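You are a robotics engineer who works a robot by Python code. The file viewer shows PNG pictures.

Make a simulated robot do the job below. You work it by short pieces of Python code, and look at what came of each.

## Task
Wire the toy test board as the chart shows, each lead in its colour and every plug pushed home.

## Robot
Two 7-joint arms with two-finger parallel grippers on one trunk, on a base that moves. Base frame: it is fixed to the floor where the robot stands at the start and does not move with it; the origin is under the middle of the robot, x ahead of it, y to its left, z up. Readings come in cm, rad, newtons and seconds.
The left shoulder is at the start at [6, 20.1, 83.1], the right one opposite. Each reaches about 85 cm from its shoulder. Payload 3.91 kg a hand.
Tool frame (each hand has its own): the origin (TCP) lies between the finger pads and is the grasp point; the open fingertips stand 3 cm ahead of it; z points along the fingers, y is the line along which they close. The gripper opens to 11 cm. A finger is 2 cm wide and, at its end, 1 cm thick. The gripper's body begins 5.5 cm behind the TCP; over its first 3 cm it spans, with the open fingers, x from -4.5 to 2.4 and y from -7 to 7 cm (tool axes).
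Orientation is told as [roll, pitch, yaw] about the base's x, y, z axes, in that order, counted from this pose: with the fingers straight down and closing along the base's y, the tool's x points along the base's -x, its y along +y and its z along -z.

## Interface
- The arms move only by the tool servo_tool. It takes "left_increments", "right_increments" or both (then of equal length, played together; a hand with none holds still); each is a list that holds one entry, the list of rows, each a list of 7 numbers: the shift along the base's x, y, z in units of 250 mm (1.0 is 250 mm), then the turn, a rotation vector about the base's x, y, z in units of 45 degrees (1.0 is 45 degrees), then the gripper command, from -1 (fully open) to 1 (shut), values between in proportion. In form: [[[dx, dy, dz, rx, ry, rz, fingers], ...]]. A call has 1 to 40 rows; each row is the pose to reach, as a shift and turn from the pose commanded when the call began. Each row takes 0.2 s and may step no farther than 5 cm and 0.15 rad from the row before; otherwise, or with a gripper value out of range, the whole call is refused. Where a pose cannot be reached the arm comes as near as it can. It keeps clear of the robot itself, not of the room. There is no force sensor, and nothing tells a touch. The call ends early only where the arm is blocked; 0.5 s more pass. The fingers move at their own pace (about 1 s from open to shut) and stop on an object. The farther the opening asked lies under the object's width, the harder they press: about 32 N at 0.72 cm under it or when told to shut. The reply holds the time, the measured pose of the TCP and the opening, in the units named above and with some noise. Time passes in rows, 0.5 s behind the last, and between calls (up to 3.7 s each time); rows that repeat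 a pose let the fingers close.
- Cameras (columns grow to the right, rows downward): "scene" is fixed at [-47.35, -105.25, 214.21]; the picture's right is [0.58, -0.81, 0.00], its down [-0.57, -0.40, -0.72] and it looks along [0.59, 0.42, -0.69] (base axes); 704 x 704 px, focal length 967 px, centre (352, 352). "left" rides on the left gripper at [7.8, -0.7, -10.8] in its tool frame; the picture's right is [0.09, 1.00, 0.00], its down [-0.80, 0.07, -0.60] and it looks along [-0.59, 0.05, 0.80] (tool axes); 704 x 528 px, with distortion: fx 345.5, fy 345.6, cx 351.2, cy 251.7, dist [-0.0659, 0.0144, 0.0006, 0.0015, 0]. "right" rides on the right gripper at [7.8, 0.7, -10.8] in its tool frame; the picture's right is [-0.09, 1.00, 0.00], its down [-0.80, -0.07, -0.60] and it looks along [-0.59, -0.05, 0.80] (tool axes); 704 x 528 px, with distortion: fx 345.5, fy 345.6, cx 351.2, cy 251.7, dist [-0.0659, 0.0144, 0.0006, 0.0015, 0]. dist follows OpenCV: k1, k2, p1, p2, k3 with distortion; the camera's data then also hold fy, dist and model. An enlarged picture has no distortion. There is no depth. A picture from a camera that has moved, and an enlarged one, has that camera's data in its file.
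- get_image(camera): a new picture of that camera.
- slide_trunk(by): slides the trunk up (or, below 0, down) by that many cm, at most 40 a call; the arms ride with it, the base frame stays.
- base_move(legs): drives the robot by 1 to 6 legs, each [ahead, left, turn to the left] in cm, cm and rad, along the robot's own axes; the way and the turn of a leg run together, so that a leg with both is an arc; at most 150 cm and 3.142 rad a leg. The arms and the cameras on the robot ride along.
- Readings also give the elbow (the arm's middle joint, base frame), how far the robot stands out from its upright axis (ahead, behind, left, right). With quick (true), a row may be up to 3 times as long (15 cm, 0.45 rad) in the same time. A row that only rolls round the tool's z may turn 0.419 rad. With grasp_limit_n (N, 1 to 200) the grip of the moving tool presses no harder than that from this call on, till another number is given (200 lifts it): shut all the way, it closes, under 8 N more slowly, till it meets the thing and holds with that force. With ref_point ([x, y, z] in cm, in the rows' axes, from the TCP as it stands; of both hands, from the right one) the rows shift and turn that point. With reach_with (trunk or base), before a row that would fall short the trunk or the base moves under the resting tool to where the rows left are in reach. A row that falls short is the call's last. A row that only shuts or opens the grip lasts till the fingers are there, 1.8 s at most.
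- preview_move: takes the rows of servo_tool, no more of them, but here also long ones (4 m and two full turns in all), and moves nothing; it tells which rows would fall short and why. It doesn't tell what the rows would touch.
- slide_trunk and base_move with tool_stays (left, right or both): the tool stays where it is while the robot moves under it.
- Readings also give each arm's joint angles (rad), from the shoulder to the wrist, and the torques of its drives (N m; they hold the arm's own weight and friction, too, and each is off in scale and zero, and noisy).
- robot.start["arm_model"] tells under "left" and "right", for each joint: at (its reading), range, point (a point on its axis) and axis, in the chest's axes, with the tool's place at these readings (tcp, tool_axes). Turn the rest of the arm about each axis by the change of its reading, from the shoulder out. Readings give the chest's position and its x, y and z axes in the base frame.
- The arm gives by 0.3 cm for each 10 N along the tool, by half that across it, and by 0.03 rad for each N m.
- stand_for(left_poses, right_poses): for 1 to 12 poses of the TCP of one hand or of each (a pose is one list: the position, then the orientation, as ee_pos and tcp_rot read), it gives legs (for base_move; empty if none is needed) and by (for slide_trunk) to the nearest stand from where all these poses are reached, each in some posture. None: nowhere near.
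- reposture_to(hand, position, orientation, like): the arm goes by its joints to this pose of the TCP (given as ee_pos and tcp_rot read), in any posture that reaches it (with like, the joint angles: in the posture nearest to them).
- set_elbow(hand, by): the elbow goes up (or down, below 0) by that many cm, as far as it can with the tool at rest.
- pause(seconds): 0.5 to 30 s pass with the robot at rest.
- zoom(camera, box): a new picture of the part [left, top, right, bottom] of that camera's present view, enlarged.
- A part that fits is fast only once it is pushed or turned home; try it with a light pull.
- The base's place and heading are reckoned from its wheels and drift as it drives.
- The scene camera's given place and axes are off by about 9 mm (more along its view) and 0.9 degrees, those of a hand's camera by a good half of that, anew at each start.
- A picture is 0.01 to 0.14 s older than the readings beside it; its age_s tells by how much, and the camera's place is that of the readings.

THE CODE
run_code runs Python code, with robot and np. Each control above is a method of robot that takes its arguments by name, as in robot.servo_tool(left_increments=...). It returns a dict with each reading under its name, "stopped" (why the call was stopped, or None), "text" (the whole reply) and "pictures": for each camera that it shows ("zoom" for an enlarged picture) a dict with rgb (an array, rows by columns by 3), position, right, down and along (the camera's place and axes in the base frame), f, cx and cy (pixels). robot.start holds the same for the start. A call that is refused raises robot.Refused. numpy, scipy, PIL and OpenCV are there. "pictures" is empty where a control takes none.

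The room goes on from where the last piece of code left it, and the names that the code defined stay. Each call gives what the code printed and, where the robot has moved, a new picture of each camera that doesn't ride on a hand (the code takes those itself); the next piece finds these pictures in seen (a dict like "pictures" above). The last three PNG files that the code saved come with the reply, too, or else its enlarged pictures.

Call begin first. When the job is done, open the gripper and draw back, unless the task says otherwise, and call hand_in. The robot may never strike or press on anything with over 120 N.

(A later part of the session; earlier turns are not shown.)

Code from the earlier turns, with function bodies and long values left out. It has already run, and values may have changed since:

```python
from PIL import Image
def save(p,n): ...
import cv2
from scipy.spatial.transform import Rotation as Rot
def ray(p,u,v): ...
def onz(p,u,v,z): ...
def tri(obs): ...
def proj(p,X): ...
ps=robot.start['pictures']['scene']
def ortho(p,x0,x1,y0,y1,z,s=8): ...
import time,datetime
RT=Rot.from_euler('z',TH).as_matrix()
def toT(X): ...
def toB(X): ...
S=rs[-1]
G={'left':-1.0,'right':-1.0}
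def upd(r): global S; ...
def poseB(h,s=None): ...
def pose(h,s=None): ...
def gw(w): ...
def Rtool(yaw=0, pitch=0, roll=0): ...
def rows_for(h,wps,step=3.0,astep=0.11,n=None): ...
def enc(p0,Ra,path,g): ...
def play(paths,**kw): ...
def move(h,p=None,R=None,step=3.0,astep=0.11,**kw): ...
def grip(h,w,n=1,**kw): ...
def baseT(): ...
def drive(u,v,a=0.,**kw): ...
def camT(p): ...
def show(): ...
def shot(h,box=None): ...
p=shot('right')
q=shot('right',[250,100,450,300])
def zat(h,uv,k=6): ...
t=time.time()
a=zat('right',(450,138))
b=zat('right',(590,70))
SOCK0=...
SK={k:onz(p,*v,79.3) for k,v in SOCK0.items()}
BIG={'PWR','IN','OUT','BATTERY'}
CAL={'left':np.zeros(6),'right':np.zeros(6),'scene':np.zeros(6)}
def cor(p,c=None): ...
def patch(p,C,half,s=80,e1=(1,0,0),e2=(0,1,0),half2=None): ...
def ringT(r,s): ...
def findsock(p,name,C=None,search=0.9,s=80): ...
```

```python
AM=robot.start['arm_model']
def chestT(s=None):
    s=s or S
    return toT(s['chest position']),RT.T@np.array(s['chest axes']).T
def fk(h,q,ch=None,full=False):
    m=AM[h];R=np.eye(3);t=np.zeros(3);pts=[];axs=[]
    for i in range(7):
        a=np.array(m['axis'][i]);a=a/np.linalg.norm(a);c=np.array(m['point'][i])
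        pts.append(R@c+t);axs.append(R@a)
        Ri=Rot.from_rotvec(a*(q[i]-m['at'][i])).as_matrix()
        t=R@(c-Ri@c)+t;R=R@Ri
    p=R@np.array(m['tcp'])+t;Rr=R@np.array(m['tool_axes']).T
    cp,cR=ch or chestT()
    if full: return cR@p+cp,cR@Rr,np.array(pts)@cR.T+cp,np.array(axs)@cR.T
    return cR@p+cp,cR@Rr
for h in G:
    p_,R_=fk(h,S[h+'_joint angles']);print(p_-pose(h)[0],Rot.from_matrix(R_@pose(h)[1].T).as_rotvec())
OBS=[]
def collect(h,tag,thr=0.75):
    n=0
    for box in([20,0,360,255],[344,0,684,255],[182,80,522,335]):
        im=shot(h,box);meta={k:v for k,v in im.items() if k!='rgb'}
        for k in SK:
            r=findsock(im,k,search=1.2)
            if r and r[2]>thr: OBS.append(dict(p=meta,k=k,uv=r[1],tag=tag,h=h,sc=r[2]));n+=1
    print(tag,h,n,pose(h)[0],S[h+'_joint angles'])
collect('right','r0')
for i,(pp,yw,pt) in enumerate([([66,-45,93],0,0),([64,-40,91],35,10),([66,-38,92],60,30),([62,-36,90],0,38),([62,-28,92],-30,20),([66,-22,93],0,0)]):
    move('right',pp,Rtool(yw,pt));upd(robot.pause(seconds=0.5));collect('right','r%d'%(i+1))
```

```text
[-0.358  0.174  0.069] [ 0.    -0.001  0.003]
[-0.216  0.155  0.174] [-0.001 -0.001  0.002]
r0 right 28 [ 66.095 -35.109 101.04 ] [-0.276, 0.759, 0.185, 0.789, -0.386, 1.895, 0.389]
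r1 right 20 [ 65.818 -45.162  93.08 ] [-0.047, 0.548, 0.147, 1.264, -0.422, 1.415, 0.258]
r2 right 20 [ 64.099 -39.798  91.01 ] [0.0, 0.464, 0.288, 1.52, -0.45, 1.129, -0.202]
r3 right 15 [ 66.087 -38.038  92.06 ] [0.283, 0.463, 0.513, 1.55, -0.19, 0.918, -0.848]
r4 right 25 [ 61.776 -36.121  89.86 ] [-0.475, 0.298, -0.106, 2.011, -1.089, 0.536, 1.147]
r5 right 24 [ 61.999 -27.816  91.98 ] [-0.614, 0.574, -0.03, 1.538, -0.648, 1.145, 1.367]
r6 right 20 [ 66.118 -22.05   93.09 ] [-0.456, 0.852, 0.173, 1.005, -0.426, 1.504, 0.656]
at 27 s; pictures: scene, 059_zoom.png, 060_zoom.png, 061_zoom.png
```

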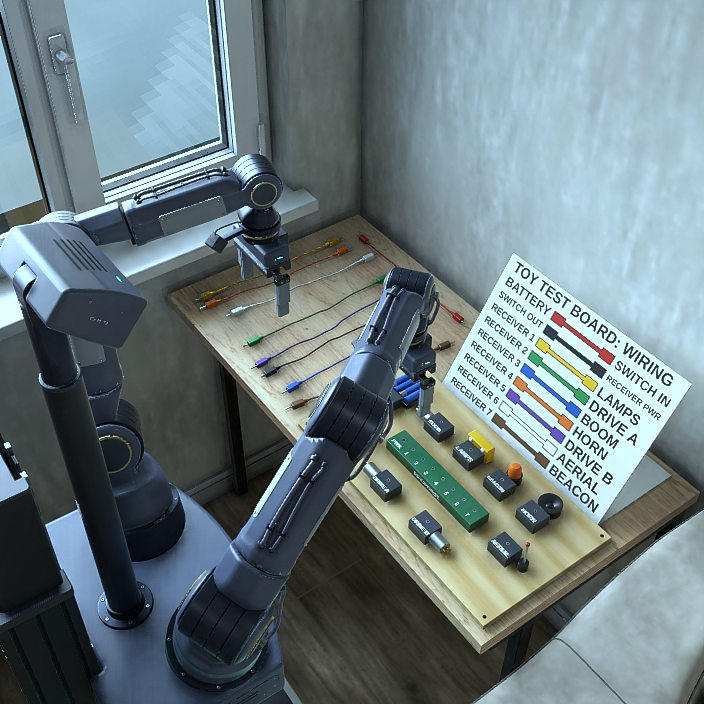

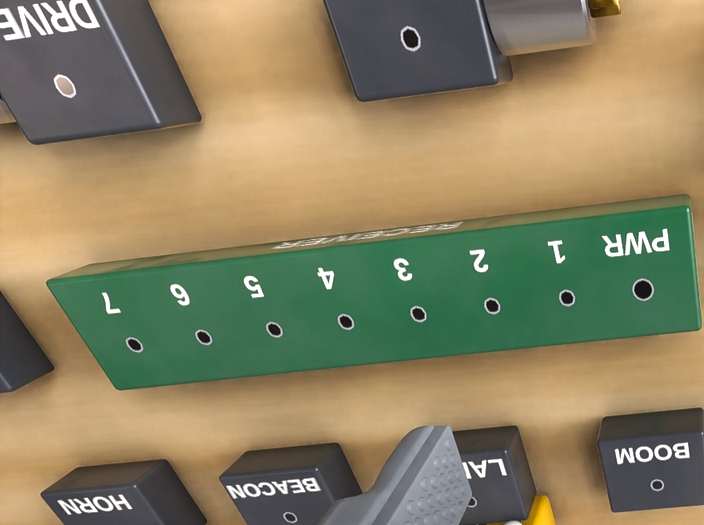

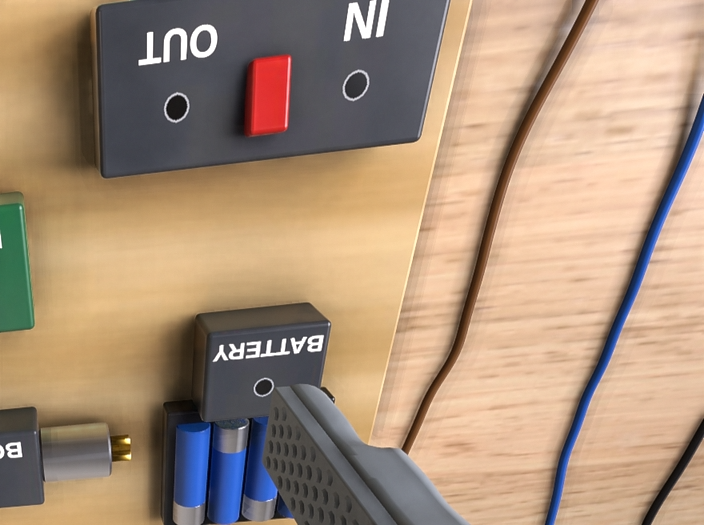

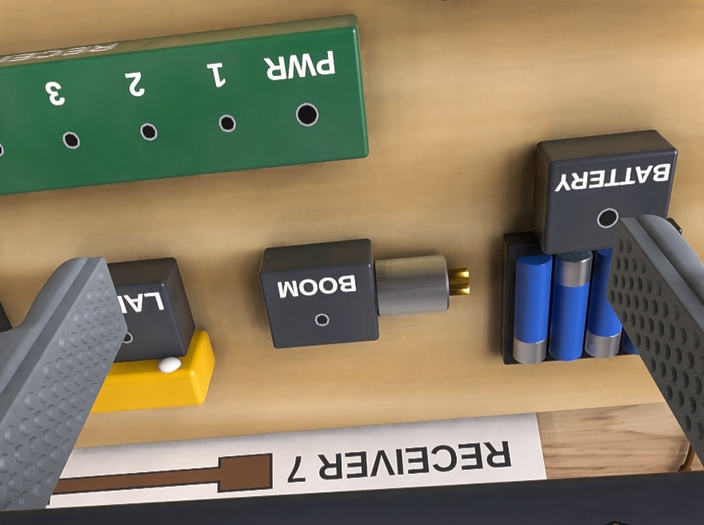

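```python
def nopic(): Image.fromarray(np.zeros((8,8,3),np.uint8)).save('none.png')
move('right',[56,-35,100],Rtool());move('right',[46,-52,100],Rtool())
move('left',[58,-15,102],Rtool())
for i,(pp,yw,pt) in enumerate([([64,-22,101],0,-5),([66,-18,92],0,0),([64,-26,91],-35,10),([66,-30,92],-60,30),([62,-28,90],0,38),([62,-20,92],30,20),([67,-34,92],-45,38)]):
    move('left',pp,Rtool(yw,pt));upd(robot.pause(seconds=0.5));collect('left','l%d'%i)
from scipy.optimize import least_squares
names=list(SK)
def solve(obs,verbose=True):
    def unpack(x): return {'left':x[:6],'right':x[6:12]},x[12:15],x[15:].reshape(-1,3)
    def res(x):
        c,off,X=unpack(x);out=[]
        for o in obs:
            q=cor(o['p'],c[o['h']]);P=X[names.index(o['k'])]-(off if o['h']=='left' else 0)
            out.append((proj(q,P)-o['uv'])*np.linalg.norm(P-q['position'])/q['f'])
        return np.concatenate(out+[off*0.01,(X-np.array([SK[k] for k in names])).ravel()*1e-3])
    x0=np.concatenate([CAL['left'],CAL['right'],np.zeros(3),np.array([SK[k] for k in names]).ravel()])
    r=least_squares(res,x0,loss='soft_l1',f_scale=0.05,max_nfev=25)
    e=res(r.x)[:2*len(obs)].reshape(-1,2);c,off,X=unpack(r.x)
    if verbose:
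        print(c,off)
        for t in sorted({o['tag'] for o in obs}):
            m=np.array([o['tag']==t for o in obs]);print(t,e[m].mean(0),e[m].std(0))
        for k,x in zip(names,X): print(k,x,sum(o['k']==k for o in obs))
    return c,off,X
c,off,X=solve(OBS);nopic()
```

```text
l0 left 28 [ 63.868 -22.164 101.   ] [-0.515, 0.77, 0.04, 0.866, -0.283, 1.759, 0.553]
l1 left 12 [ 65.815 -17.937  92.12 ] [-0.414, 0.712, 0.007, 1.194, -0.335, 1.391, 0.506]
l2 left 12 [ 64.032 -25.849  90.93 ] [-0.452, 0.712, 0.157, 1.319, -0.422, 1.166, 0.112]
l3 left 5 [ 66.025 -30.215  92.21 ] [-0.262, 0.693, 0.374, 1.403, -0.36, 0.829, -0.361]
l4 left 13 [ 62.089 -27.89   89.82 ] [-1.051, 0.658, -0.433, 1.737, -0.77, 0.607, 1.223]
l5 left 7 [ 61.916 -20.021  92.04 ] [-0.878, 0.616, -0.412, 1.527, -0.422, 1.075, 1.22]
l6 left 6 [ 67.025 -34.018  91.89 ] [-0.48, 0.695, 0.154, 1.473, -0.431, 0.552, 0.033]
{'left': array([ 0.199, -0.532,  0.187,  0.003, -0.003,  0.002]), 'right': array([-0.345, -0.115,  0.223,  0.01 ,  0.011,  0.001])} [-0.031  0.367 -0.138]
l0 [0.002 0.008] [0.037 0.008]
l1 [-0.031 -0.009] [0.022 0.011]
l2 [-0.015  0.005] [0.021 0.03 ]
l3 [ 0.012 -0.01 ] [0.028 0.028]
l4 [0.144 0.049] [0.023 0.014]
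l5 [-0.008 -0.05 ] [0.009 0.014]
l6 [-0.03  -0.117] [0.02  0.023]
r0 [ 0.06  -0.016] [0.025 0.019]
r1 [-0.031  0.029] [0.05 0.01]
r2 [ 0.017 -0.023] [0.027 0.015]
r3 [-0.054 -0.016] [0.025 0.019]
r4 [-0.019  0.02 ] [0.06  0.023]
r5 [-0.025  0.01 ] [0.023 0.025]
r6 [ 0.014 -0.003] [0.012 0.008]
PWR [ 65.379 -23.599  79.413] 13
R1 [ 65.436 -26.399  79.41 ] 20
R2 [ 65.487 -29.194  79.417] 22
R3 [ 65.552 -31.994  79.415] 22
R4 [ 65.618 -34.798  79.394] 20
R5 [ 65.687 -37.592  79.383] 16
R6 [ 65.756 -40.384  79.369] 13
R7 [ 65.817 -43.198  79.35 ] 10
IN [ 60.274 -11.351  79.617] 3
OUT [ 60.43  -16.658  79.286] 5
BATTERY [ 70.167 -12.754  79.407] 7
BOOM [ 73.802 -23.992  79.408] 23
LAMPS [ 73.977 -32.405  79.406] 18
BEACON [ 74.168 -40.794  79.378] 16
AERIAL [ 65.988 -51.595  79.358] 7
DRIVEA [ 57.49  -29.569  79.473] 7
DRIVEB [ 57.75  -40.577  79.367] 6
HORN [ 74.421 -49.209  79.231] 7
at 50 s; pictures: scene, none.png
```

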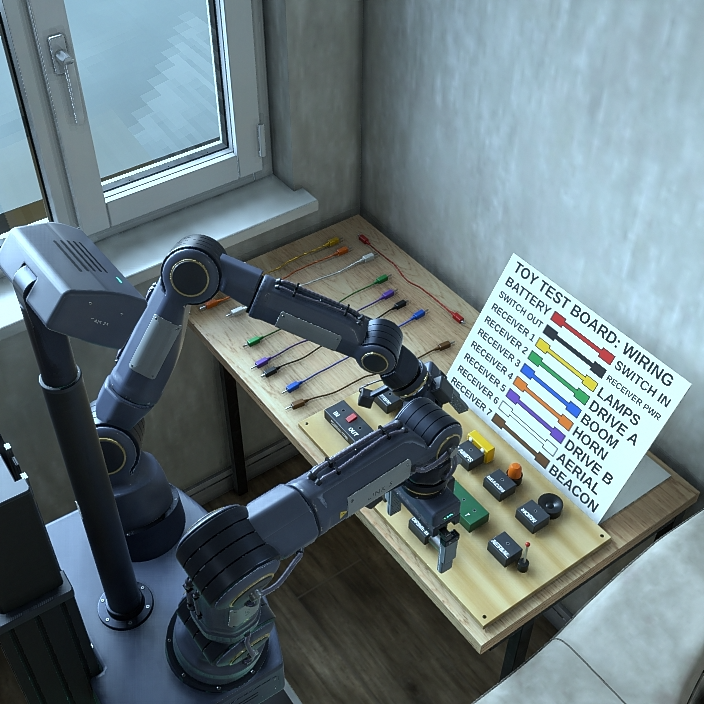

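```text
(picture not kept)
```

```python
CAL['left'],CAL['right']=c['left'].copy(),c['right'].copy();OFFL=off.copy()
for k,x in zip(names,X): SK[k]=x.copy()
# free bundle: per-pose correction, sockets coplanar
tags=sorted({o['tag'] for o in OBS})
def res2(x):
    d=x[:6*len(tags)].reshape(-1,6);Y=x[6*len(tags):].reshape(-1,2);out=[]
    for o in OBS:
        q=cor(o['p'],CAL[o['h']]+d[tags.index(o['tag'])]);P=np.r_[Y[names.index(o['k'])],79.39]-(OFFL if o['h']=='left' else 0)
        out.append((proj(q,P)-o['uv'])*np.linalg.norm(P-q['position'])/q['f'])
    return np.concatenate(out+[(d*np.array([.05,.05,.05,1.5,1.5,1.5])).ravel()])
r=least_squares(res2,np.r_[np.zeros(6*len(tags)),X[:,:2].ravel()],loss='soft_l1',f_scale=0.03,max_nfev=12)
print('rms',res2(r.x)[:2*len(OBS)].std());print(r.x[:6*len(tags)].reshape(-1,6))
Y=r.x[6*len(tags):].reshape(-1,2)
for k,y in zip(names,Y): SK[k]=np.r_[y,79.39];print(k,SK[k])
move('left',[62,-15,98],Rtool(0,0));move('left',[58,0,86],Rtool(0,0));upd(robot.pause(seconds=0.5))
p1=shot('left');save(p1,'a.png')
p2=shot('left',[220,20,480,215]);save(p2,'b.png')
p3=shot('right');save(p3,'c.png')
```

```text
rms 0.027393776232774752
[[-0.001  0.    -0.     0.     0.    -0.001]
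 [-0.003  0.     0.003  0.001 -0.    -0.001]
 [-0.     0.     0.005  0.    -0.    -0.001]
 [ 0.001 -0.     0.002  0.001 -0.     0.001]
 [ 0.001  0.001  0.004 -0.001  0.005  0.001]
 [ 0.    -0.    -0.001  0.002  0.     0.001]
 [ 0.    -0.     0.002  0.004 -0.001 -0.001]
 [ 0.003  0.    -0.003  0.     0.002 -0.001]
 [ 0.006 -0.002  0.005 -0.002 -0.001 -0.002]
 [ 0.003 -0.001  0.008  0.001  0.001 -0.003]
 [ 0.002 -0.002  0.     0.001 -0.002 -0.002]
 [ 0.003  0.001 -0.017 -0.001 -0.    -0.002]
 [ 0.003 -0.002 -0.012 -0.    -0.001 -0.002]
 [ 0.004  0.    -0.001  0.     0.    -0.   ]]
PWR [ 65.377 -23.6    79.39 ]
R1 [ 65.437 -26.399  79.39 ]
R2 [ 65.493 -29.198  79.39 ]
R3 [ 65.558 -32.001  79.39 ]
R4 [ 65.621 -34.802  79.39 ]
R5 [ 65.687 -37.599  79.39 ]
R6 [ 65.758 -40.39   79.39 ]
R7 [ 65.817 -43.195  79.39 ]
IN [ 60.274 -11.344  79.39 ]
OUT [ 60.421 -16.662  79.39 ]
BATTERY [ 70.164 -12.752  79.39 ]
BOOM [ 73.801 -23.992  79.39 ]
LAMPS [ 73.98  -32.403  79.39 ]
BEACON [ 74.166 -40.798  79.39 ]
AERIAL [ 65.997 -51.592  79.39 ]
DRIVEA [ 57.488 -29.574  79.39 ]
DRIVEB [ 57.755 -40.579  79.39 ]
HORN [ 74.413 -49.207  79.39 ]
at 55 s; pictures: scene, a.png, b.png, c.png
```

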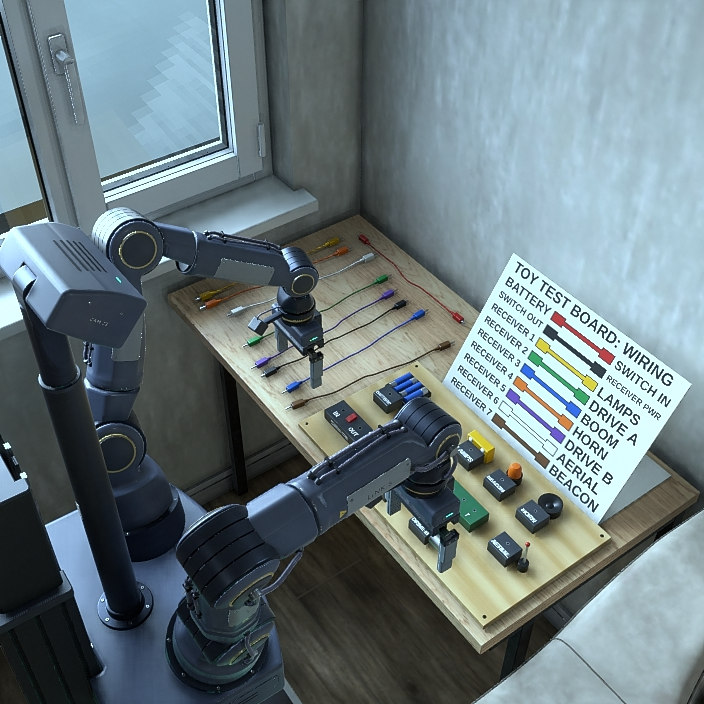

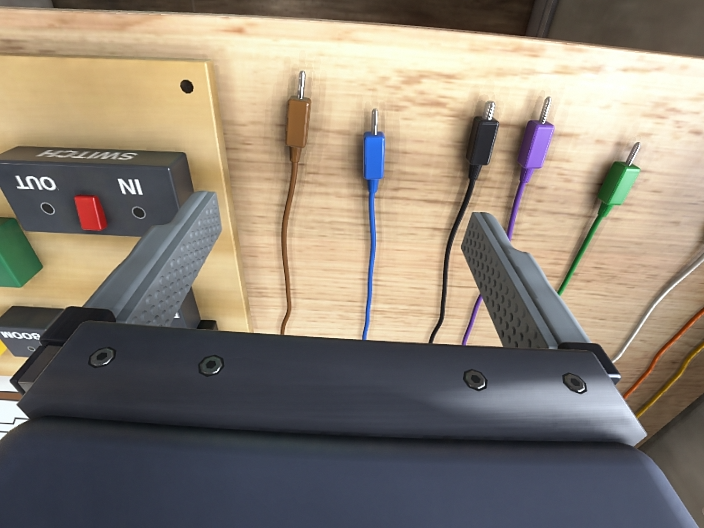

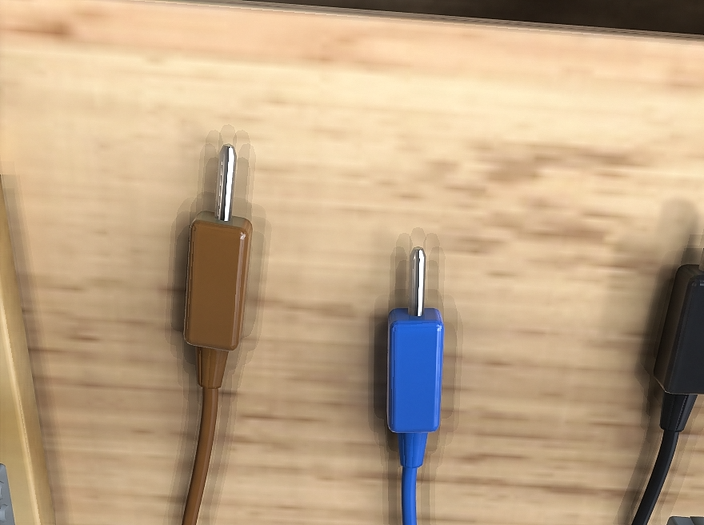

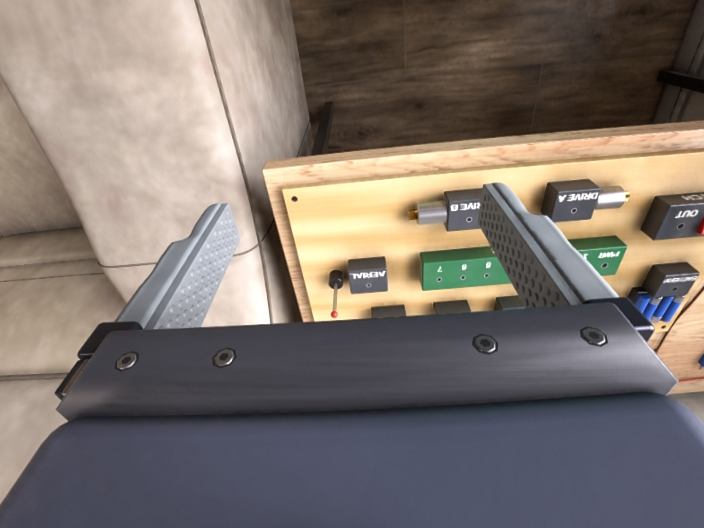

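```python
def pnp(obs,extra=False):
    def f(d):
        out=[]
        for o in obs:
            q=cor(o['p'],d[:6])
            if extra: q['f']=q['f']*(1+d[6])
            P=SK[o['k']];out.append((proj(q,P)-o['uv'])*np.linalg.norm(P-q['position'])/q['f'])
        return np.concatenate(out)
    r=least_squares(f,np.r_[CAL[obs[0]['h']],0] if extra else CAL[obs[0]['h']]);return r.x,f(r.x)
for t in tags:
    ob=[o for o in OBS if o['tag']==t]
    if len(ob)>10:
        d,e=pnp(ob);d2,e2=pnp(ob,True);print(t,d,round(e.std(),4),round(d2[6],4),round(e2.std(),4))
ob=[o for o in OBS if o['tag']=='r0'];d,e=pnp(ob)
for o,ee in zip(ob,e.reshape(-1,2)): print(o['k'],o['p']['cx'],o['p']['cy'],o['p']['f'],ee)
move('left',[64,10,84],Rtool(-70,25));upd(robot.pause(seconds=0.5))
p4=shot('left');save(p4,'a.png')
```

```text
l0 [ 0.548 -0.604  0.302  0.003 -0.002  0.001] 0.0179 0.0058 0.0171
l1 [ 0.512 -0.526  0.332  0.007 -0.002  0.002] 0.0072 -0.0021 0.0071
l2 [ 0.455 -0.758  0.261  0.005 -0.002  0.002] 0.0034 -0.0004 0.0034
l4 [ 0.639 -0.613  0.291  0.005 -0.001  0.002] 0.0025 -0.0003 0.0025
r0 [-0.117 -0.191  0.145  0.007  0.006 -0.001] 0.0081 0.0027 0.0079
r1 [-0.148 -0.272  0.163  0.002  0.004 -0.002] 0.0094 0.0015 0.0093
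r2 [-0.161 -0.23   0.28   0.006  0.005 -0.004] 0.0087 0.0008 0.0086
r3 [-0.153 -0.19   0.207  0.008  0.003 -0.005] 0.0052 -0.0012 0.0051
r4 [-0.216 -0.151  0.063  0.005  0.006 -0.003] 0.0094 0.0018 0.0092
r5 [-0.23  -0.227  0.122  0.005  0.006 -0.002] 0.0084 0.0002 0.0084
r6 [-0.166 -0.297  0.225  0.004  0.005 -0.002] 0.0154 0.0018 0.0153
R5 685.2 518.5 658.1 [ 0.005 -0.   ]
R6 685.2 518.5 658.1 [0.015 0.007]
R7 685.2 518.5 658.1 [0.005 0.007]
BEACON 685.2 518.5 658.1 [0.015 0.008]
AERIAL 685.2 518.5 658.1 [-0.002 -0.002]
DRIVEB 685.2 518.5 658.1 [0.003 0.006]
PWR 17.7 518.4 662.9 [-0.013 -0.   ]
R1 17.7 518.4 662.9 [-0.01  -0.004]
R2 17.7 518.4 662.9 [-0.005 -0.01 ]
R3 17.7 518.4 662.9 [-0.006 -0.008]
R4 17.7 518.4 662.9 [-0.006 -0.006]
OUT 17.7 518.4 662.9 [0.019 0.007]
BATTERY 17.7 518.4 662.9 [-0.01   0.019]
BOOM 17.7 518.4 662.9 [0.01  0.001]
LAMPS 17.7 518.4 662.9 [ 0.005 -0.004]
DRIVEA 17.7 518.4 662.9 [-0.001 -0.017]
PWR 351.3 354.9 691.0 [-0.013  0.   ]
R1 351.3 354.9 691.0 [-0.011 -0.002]
R2 351.3 354.9 691.0 [-0.003 -0.009]
R3 351.3 354.9 691.0 [-0.006 -0.006]
R4 351.3 354.9 691.0 [-0.006 -0.004]
R5 351.3 354.9 691.0 [-0.002 -0.001]
R6 351.3 354.9 691.0 [0.009 0.006]
R7 351.3 354.9 691.0 [-0.002  0.006]
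BOOM 351.3 354.9 691.0 [0.009 0.003]
LAMPS 351.3 354.9 691.0 [ 0.005 -0.001]
BEACON 351.3 354.9 691.0 [0.009 0.006]
AERIAL 351.3 354.9 691.0 [-0.011 -0.005]
at 59 s; pictures: scene, a.png
```

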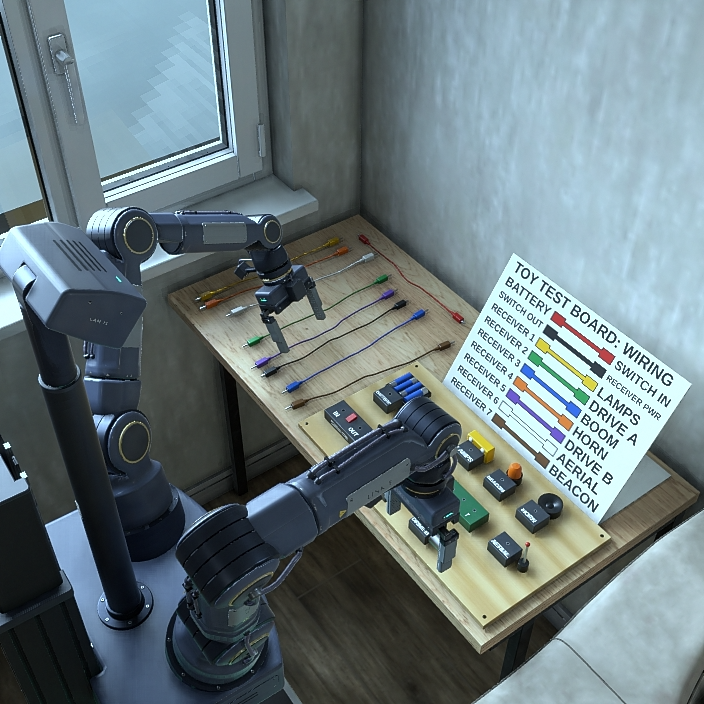

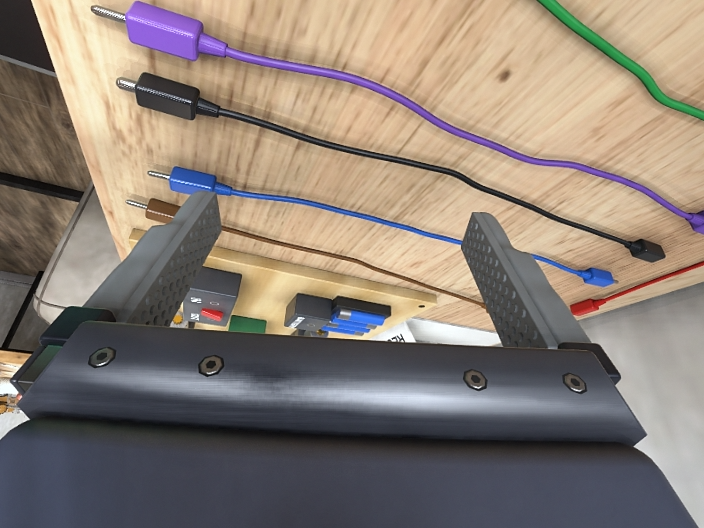

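```python
def prep(obs):
    out=[]
    for o in obs:
        p=o['p'];M=np.stack([p['right'],p['down'],p['along']],1);U,_,Vt=np.linalg.svd(M)
        out.append((p['position'],U@Vt,[(o['uv'][0]-p['cx'])/p['f'],(o['uv'][1]-p['cy'])/p['f']]))
    return [np.array(a) for a in zip(*out)]
def vres(pre,d,P):
    pos,M,xy=pre
    Pc=np.einsum('nij,ni->nj',M,P-pos)-d[:,:3]
    Pc=Rot.from_rotvec(d[:,3:]).inv().apply(Pc)
    return Pc[:,:2]-xy*Pc[:,2:]
pre=prep(OBS);ki=np.array([names.index(o['k']) for o in OBS]);ti=np.array([tags.index(o['tag']) for o in OBS]);hi=np.array([o['h']=='right' for o in OBS]).astype(int)
nt=len(tags)
def f3(x):
    c=x[:12].reshape(2,6);off=x[12:15];z=x[15];d=x[16:16+6*nt].reshape(-1,6);Y=x[16+6*nt:].reshape(-1,2)
    P=np.c_[Y,np.full(len(Y),z)][ki]-off*(1-hi)[:,None]
    return np.r_[vres(pre,c[hi]+d[ti],P).ravel()/0.008,(d/np.array([.06,.06,.06,.002,.002,.002])).ravel(),off/0.5]
r=least_squares(f3,np.r_[CAL['left'],CAL['right'],OFFL,79.39,np.zeros(6*nt),Y.ravel()],x_scale='jac')
x=r.x;print(r.cost,f3(x)[:2*len(OBS)].std()*0.008);print(x[:12].reshape(2,6),x[12:16]);print(x[16:16+6*nt].reshape(-1,6))
CAL['left'],CAL['right']=x[:6].copy(),x[6:12].copy();OFFL=x[12:15].copy();ZS=x[15]
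for k,y in zip(names,x[16+6*nt:].reshape(-1,2)): SK[k]=np.r_[y,ZS];print(k,SK[k])
nopic()
```

```text
25.53194742435498 0.0018071156817256254
[[ 0.27  -0.517  0.249  0.005 -0.003  0.001]
 [-0.245 -0.094  0.182  0.007  0.005 -0.003]] [ 0.045  0.193 -0.087 79.509]
[[-0.021  0.041 -0.057 -0.     0.001 -0.   ]
 [-0.038  0.007 -0.009  0.    -0.001 -0.   ]
 [-0.042 -0.02   0.05  -0.     0.    -0.   ]
 [ 0.003 -0.049  0.034  0.    -0.     0.   ]
 [ 0.095  0.061  0.025 -0.001  0.002  0.   ]
 [ 0.016  0.037 -0.03   0.    -0.001  0.001]
 [-0.011 -0.078 -0.011  0.    -0.001 -0.   ]
 [ 0.091 -0.033 -0.054  0.     0.     0.   ]
 [ 0.013  0.031  0.003 -0.    -0.     0.   ]
 [-0.042 -0.037  0.071  0.001  0.001 -0.   ]
 [-0.016 -0.023 -0.017  0.001 -0.001 -0.001]
 [-0.041  0.097 -0.059 -0.     0.001  0.   ]
 [ 0.016  0.01   0.003 -0.002 -0.     0.   ]
 [-0.02  -0.044  0.054 -0.    -0.     0.001]]
PWR [ 65.413 -23.702  79.509]
R1 [ 65.48  -26.497  79.509]
R2 [ 65.542 -29.292  79.509]
R3 [ 65.609 -32.088  79.509]
R4 [ 65.671 -34.882  79.509]
R5 [ 65.737 -37.678  79.509]
R6 [ 65.805 -40.473  79.509]
R7 [ 65.867 -43.265  79.509]
IN [ 60.334 -11.426  79.509]
OUT [ 60.459 -16.821  79.509]
BATTERY [ 70.16  -12.899  79.509]
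BOOM [ 73.815 -24.106  79.509]
LAMPS [ 74.011 -32.492  79.509]
BEACON [ 74.197 -40.876  79.509]
AERIAL [ 66.066 -51.65   79.509]
DRIVEA [ 57.561 -29.678  79.509]
DRIVEB [ 57.819 -40.658  79.509]
HORN [ 74.393 -49.258  79.509]
at 59 s; pictures: none.png
```

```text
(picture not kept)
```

```python
p5=shot('left',[80,0,300,165]);save(p5,'a.png')
p6=shot('left',[110,140,260,252]);save(p6,'b.png')
sob=[]
for box in([320,380,440,500],[400,400,520,520],[440,450,560,570]):
    im=shot('scene',box)
    for k in SK:
        r=findsock(im,k,search=1.6,s=50)
        if r: print(k,r[0]-SK[k],round(r[2],2))
        if r and r[2]>0.7: sob.append(dict(p={a:b for a,b in im.items() if a!='rgb'},k=k,uv=r[1],h='scene'))
print(tri([(cor(p),123,185),(cor(p3),334.5,314.5)]))
```

```text
PWR [-0.397  1.237  0.   ] 0.24
R1 [ 0.128 -0.951  0.   ] 0.24
R2 [-1.206 -0.359  0.   ] 0.25
R3 [ 1.56  -0.768  0.   ] 0.34
IN [ 0.077 -1.24   0.   ] 0.86
OUT [ 0.007 -1.272  0.   ] 0.85
BATTERY [ 0.066 -1.408  0.   ] 0.87
BOOM [1.364 1.164 0.   ] 0.33
DRIVEA [ 1.348 -1.22   0.   ] 0.27
R1 [-1.117  0.796  0.   ] 0.24
R2 [-0.991 -0.286  0.   ] 0.25
R3 [-0.613  1.     0.   ] 0.33
R4 [-0.86  -1.017  0.   ] 0.33
R5 [-0.247 -1.44   0.   ] 0.56
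R6 [-0.281 -1.453  0.   ] 0.92
R7 [-0.342  1.339  0.   ] 0.92
BOOM [ 0.925 -0.799  0.   ] 0.25
LAMPS [-0.178 -1.543  0.   ] 0.9
BEACON [-0.28  -1.591  0.   ] 0.91
DRIVEB [-0.744  0.265  0.   ] 0.32
R5 [-0.245 -1.44   0.   ] 0.56
R6 [-0.279 -1.453  0.   ] 0.92
R7 [-0.341  1.34   0.   ] 0.93
BEACON [-0.278 -1.589  0.   ] 0.9
AERIAL [-0.419 -1.51   0.   ] 0.9
(array([ 66.234, -55.695,  83.892]), [0.03, 0.03])
at 59 s; pictures: a.png, b.png
```

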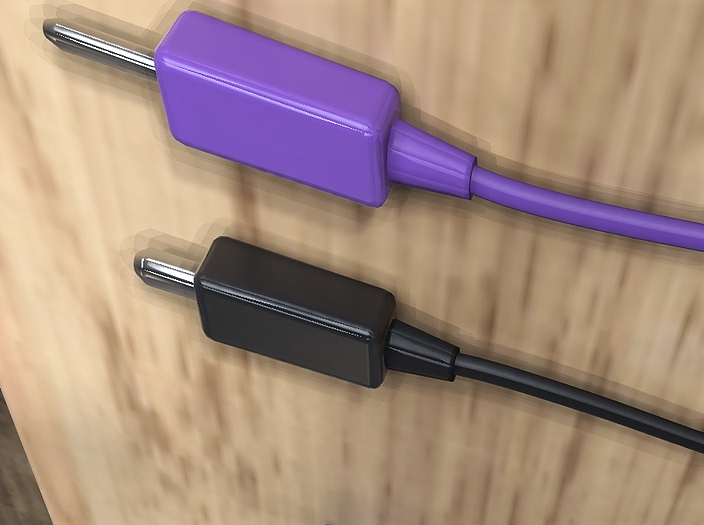

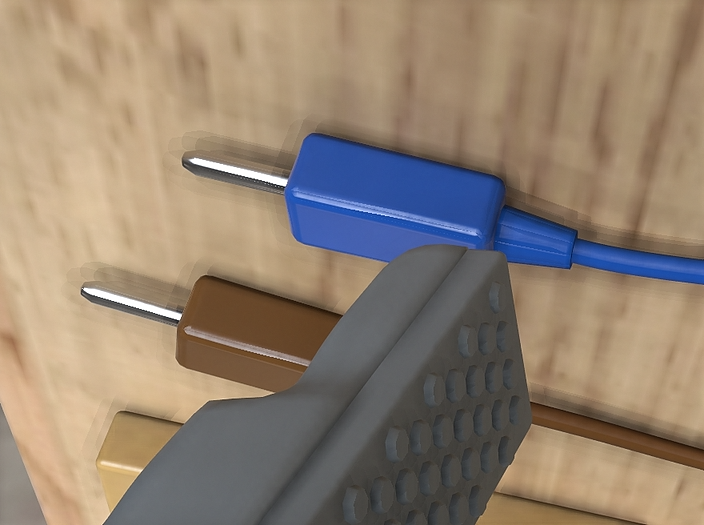

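```python
sob=[o for o in sob if o['k']!='R7']
def fs(d):
    return np.r_[np.concatenate([(proj(cor(o['p'],d),SK[o['k']])-o['uv'])*175/o['p']['f'] for o in sob])/0.02,d[:3]/0.9,d[3:]/0.015]
r=least_squares(fs,np.zeros(6),x_scale='jac');CAL['scene']=r.x;print(r.x,fs(r.x)*0.02)
q2,q5,q6=cor(p2),cor(p5),cor(p6)
A_=tri([(q2,418.5,247),(q6,182,159)]);B_=tri([(q2,410,467),(q6,574,249)]);print(A_,B_,np.linalg.norm(A_[0]-B_[0]))
print(tri([(q2,229,144),(q6,81,289)]))
print(tri([(q2,413,433),(q6,498,229)]),tri([(q2,416.5,318),(q6,290,184)]))
print('black relief',tri([(q2,672,431),(q5,457,364)]))
PL=dict(w=1.3,L=2.8,pin=1.5,rel=1.2,rp=0.175)
def plugpts(c,d,up,big=False):
    # c: centre of front face, d: pin direction
    d=d/np.linalg.norm(d);s=np.cross(up,d);s/=np.linalg.norm(s);u=np.cross(d,s);w=PL['w']/2;L=PL['L']
    pin=PL.get('pinB',1.0) if big else PL['pin'];rp=0.27 if big else PL['rp']
    segs=[];cs=[(1,1),(1,-1),(-1,-1),(-1,1)]
    for i in range(4):
        a=cs[i][0]*s*w+cs[i][1]*u*w;b=cs[(i+1)%4][0]*s*w+cs[(i+1)%4][1]*u*w
        segs+=[(c+a,c+b),(c+a-d*L,c+b-d*L),(c+a,c+a-d*L)]
    segs+=[(c,c+d*pin),(c-d*L,c-d*(L+PL['rel']))]
    return segs
def draw(p,segs,col=(0,255,0),im=None):
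    im=np.ascontiguousarray(p['rgb'].copy()) if im is None else im
    for a,b in segs:
        u=proj(p,np.array([a,b]))
        if np.abs(u).max()<5000: cv2.line(im,tuple(np.round(u[0]*16).astype(int)),tuple(np.round(u[1]*16).astype(int)),col,1,cv2.LINE_AA,4)
    return im
d_=A_[0]-B_[0];d_[2]=0;d_/=np.linalg.norm(d_);c_=A_[0]-d_*1.5
sg=plugpts(c_,d_,np.array([0,0,1.]))
Image.fromarray(draw(q6,sg)).save('a.png');Image.fromarray(cv2.resize(draw(q2,sg)[220:500,330:500],None,fx=2.5,fy=2.5)).save('b.png')
```

```text
[ 0.038 -0.167  1.464  0.003 -0.005 -0.012] [ 0.     0.002  0.    -0.002  0.     0.     0.004  0.002  0.005  0.003 -0.005 -0.003  0.003  0.003 -0.005 -0.001 -0.001 -0.003  0.001 -0.004  0.033  0.004
 -0.007 -0.016]
(array([54.524,  1.358, 76.572]), [0.12, 0.12]) (array([59.515,  1.796, 76.591]), [0.17, 0.17]) 5.010062374788493
(array([52.936, -2.616, 76.572]), [0.11, 0.11])
(array([58.551,  1.774, 76.633]), [0.23, 0.23]) (array([55.903,  1.517, 76.64 ]), [0.19, 0.19])
black relief (array([58.076,  7.871, 76.61 ]), [0.15, 0.15])
at 59 s; pictures: a.png, b.png
```

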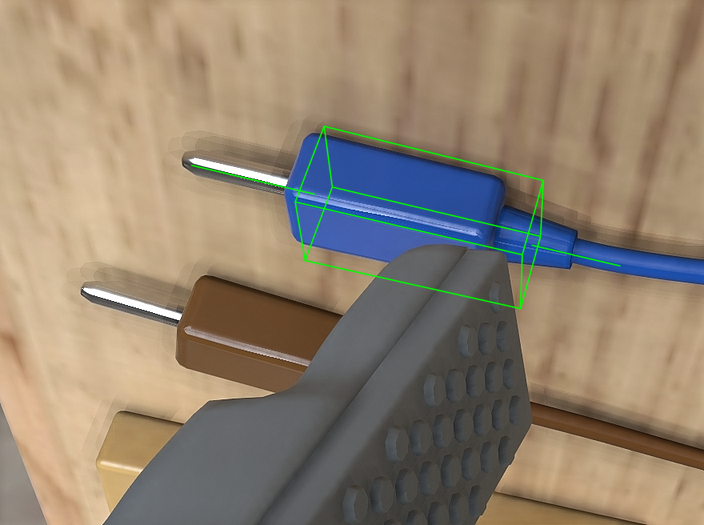

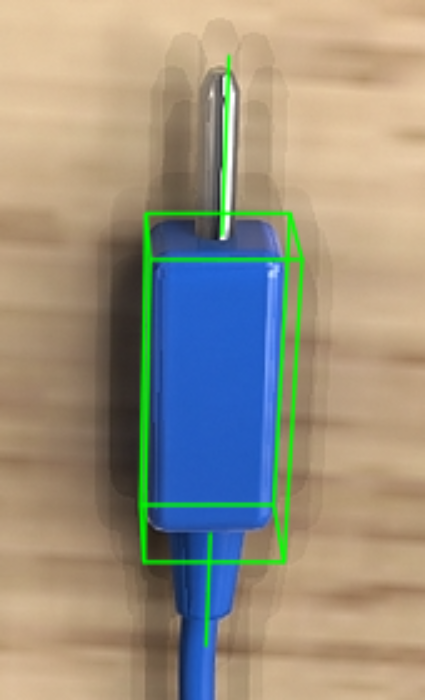

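```python
PL=dict(w=1.2,L=2.6,pin=1.4,rel=1.0,rp=0.175,pinB=1.0)
move('left',[58,-5,100],Rtool(0,0));grip('left',3.0)
move('right',[58,-28,97],Rtool(90,35));upd(robot.pause(seconds=0.5));show()
g1=shot('right');save(g1,'a.png')
pl_,Rl=pose('left')
q=cor(g1)
def toolgrid(q,pl_,Rl,y=0,s=30):
    C=pl_+OFFL+Rl@np.array([2,y,-6.]);im,_=patch(q,C,11,s,e1=-Rl[:,2],e2=Rl[:,0],half2=11);im=np.ascontiguousarray(im)
    for x in range(-9,14):
        c=int((11+2-x)*s);cv2.line(im,(c,0),(c,8),(255,0,0),1);cv2.putText(im,str(x),(c-5,20),0,0.35,(255,0,0),1)
    for z in range(-17,6):
        r=int((z+17)*s);cv2.line(im,(0,r),(8,r),(255,0,0),1);cv2.putText(im,str(z),(10,r+4),0,0.35,(255,0,0),1)
    return im
g2=shot('right',[170,20,550,305]);save(g2,'b.png')
```

```text
left [ 58.059  -4.946 100.15 ] z [ 0.001  0.005 -1.   ] x [-1.    -0.002 -0.001] open 3.03 q [-0.279, 0.311, 0.007, 1.415, -0.344, 1.522, 0.325] elb [ 28.299   4.75  122.22 ]
right [ 57.873 -28.049  96.9  ] z [-0.003  0.573 -0.82 ] x [ 0.001 -0.82  -0.573] open 10.98 q [-0.127, 0.377, 0.213, 1.58, 0.188, 1.122, -1.33] elb [ 30.692 -53.015 121.28 ]
base [ 12.095 -23.719  -0.002] chest z 91.17 t 66.9
at 67 s; pictures: scene, a.png, b.png
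```

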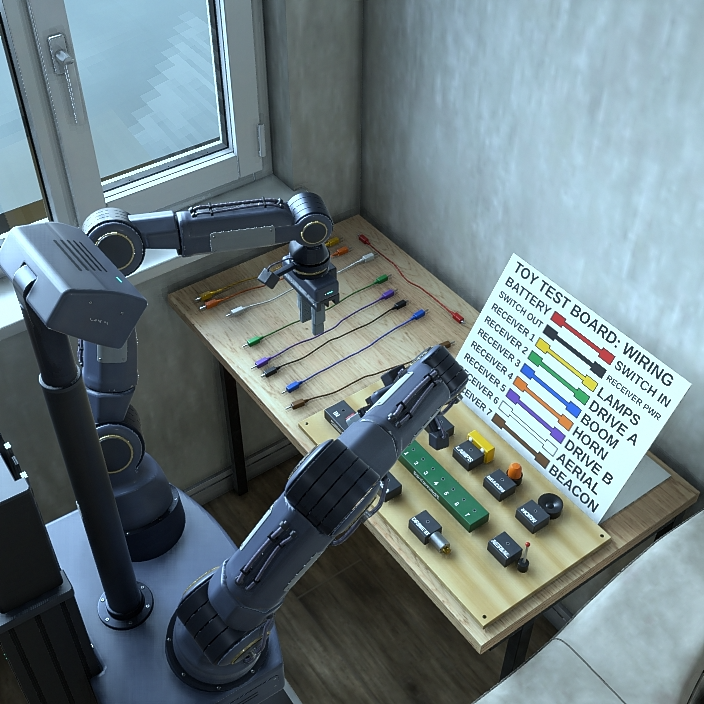

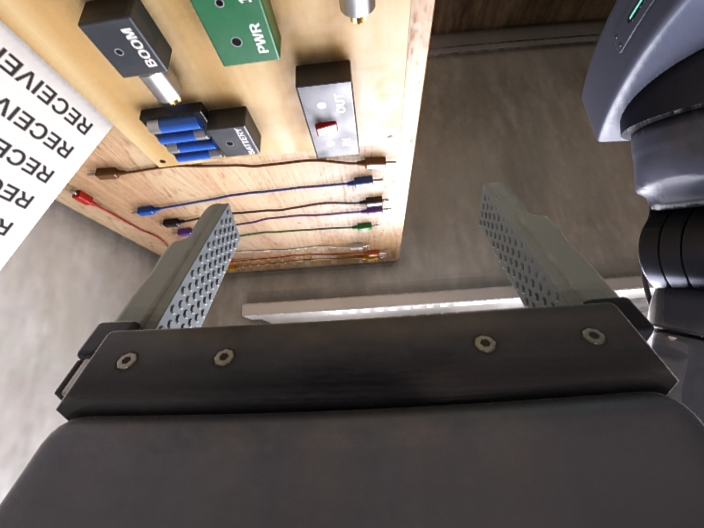

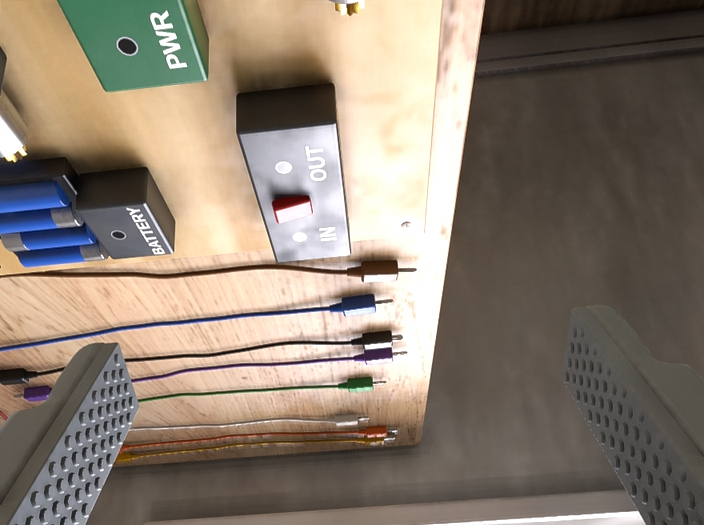

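```python
psT=camT(ps);psT['cam']='scene'
print('sill',tri([(cor(g1),243,305),(cor(psT),318,211)]),tri([(cor(g1),243,314),(cor(psT),318,200)]))
print('table corner',tri([(cor(g1),399,259),(cor(psT),167,294)]))
move('left',[58,-2,88],Rtool(0,0))
move('right',[56,-22,96],Rtool(90,65));upd(robot.pause(seconds=0.5));show()
g1=shot('right');save(g1,'a.png')
g2=shot('right',[160,30,560,330]);pl_,Rl=pose('left')
Image.fromarray(toolgrid(cor(g2),pl_,Rl,0)).save('b.png');Image.fromarray(toolgrid(cor(g2),pl_,Rl,-2.5)).save('c.png')
```

```text
sill (array([86.868, 37.701, 85.563]), [0.07, 0.07]) (array([87.428, 38.856, 87.54 ]), [0.15, 0.15])
table corner (array([49.592, 41.592, 75.836]), [0.2, 0.2])
left [58.01  -2.005 87.88 ] z [ 0.001 -0.006 -1.   ] x [-1.     0.01  -0.001] open 3.03 q [-0.148, 0.367, -0.047, 1.691, -0.358, 1.143, 0.257] elb [ 30.283   5.65  121.27 ]
right [ 55.993 -21.778  96.09 ] z [-0.005  0.906 -0.423] x [ 0.002 -0.423 -0.906] open 10.98 q [0.133, 0.452, 0.438, 1.813, 0.782, 0.871, -1.838] elb [ 32.796 -55.89  118.76 ]
base [ 12.095 -23.719  -0.002] chest z 91.17 t 70.1
at 70 s; pictures: scene, a.png, b.png, c.png
```

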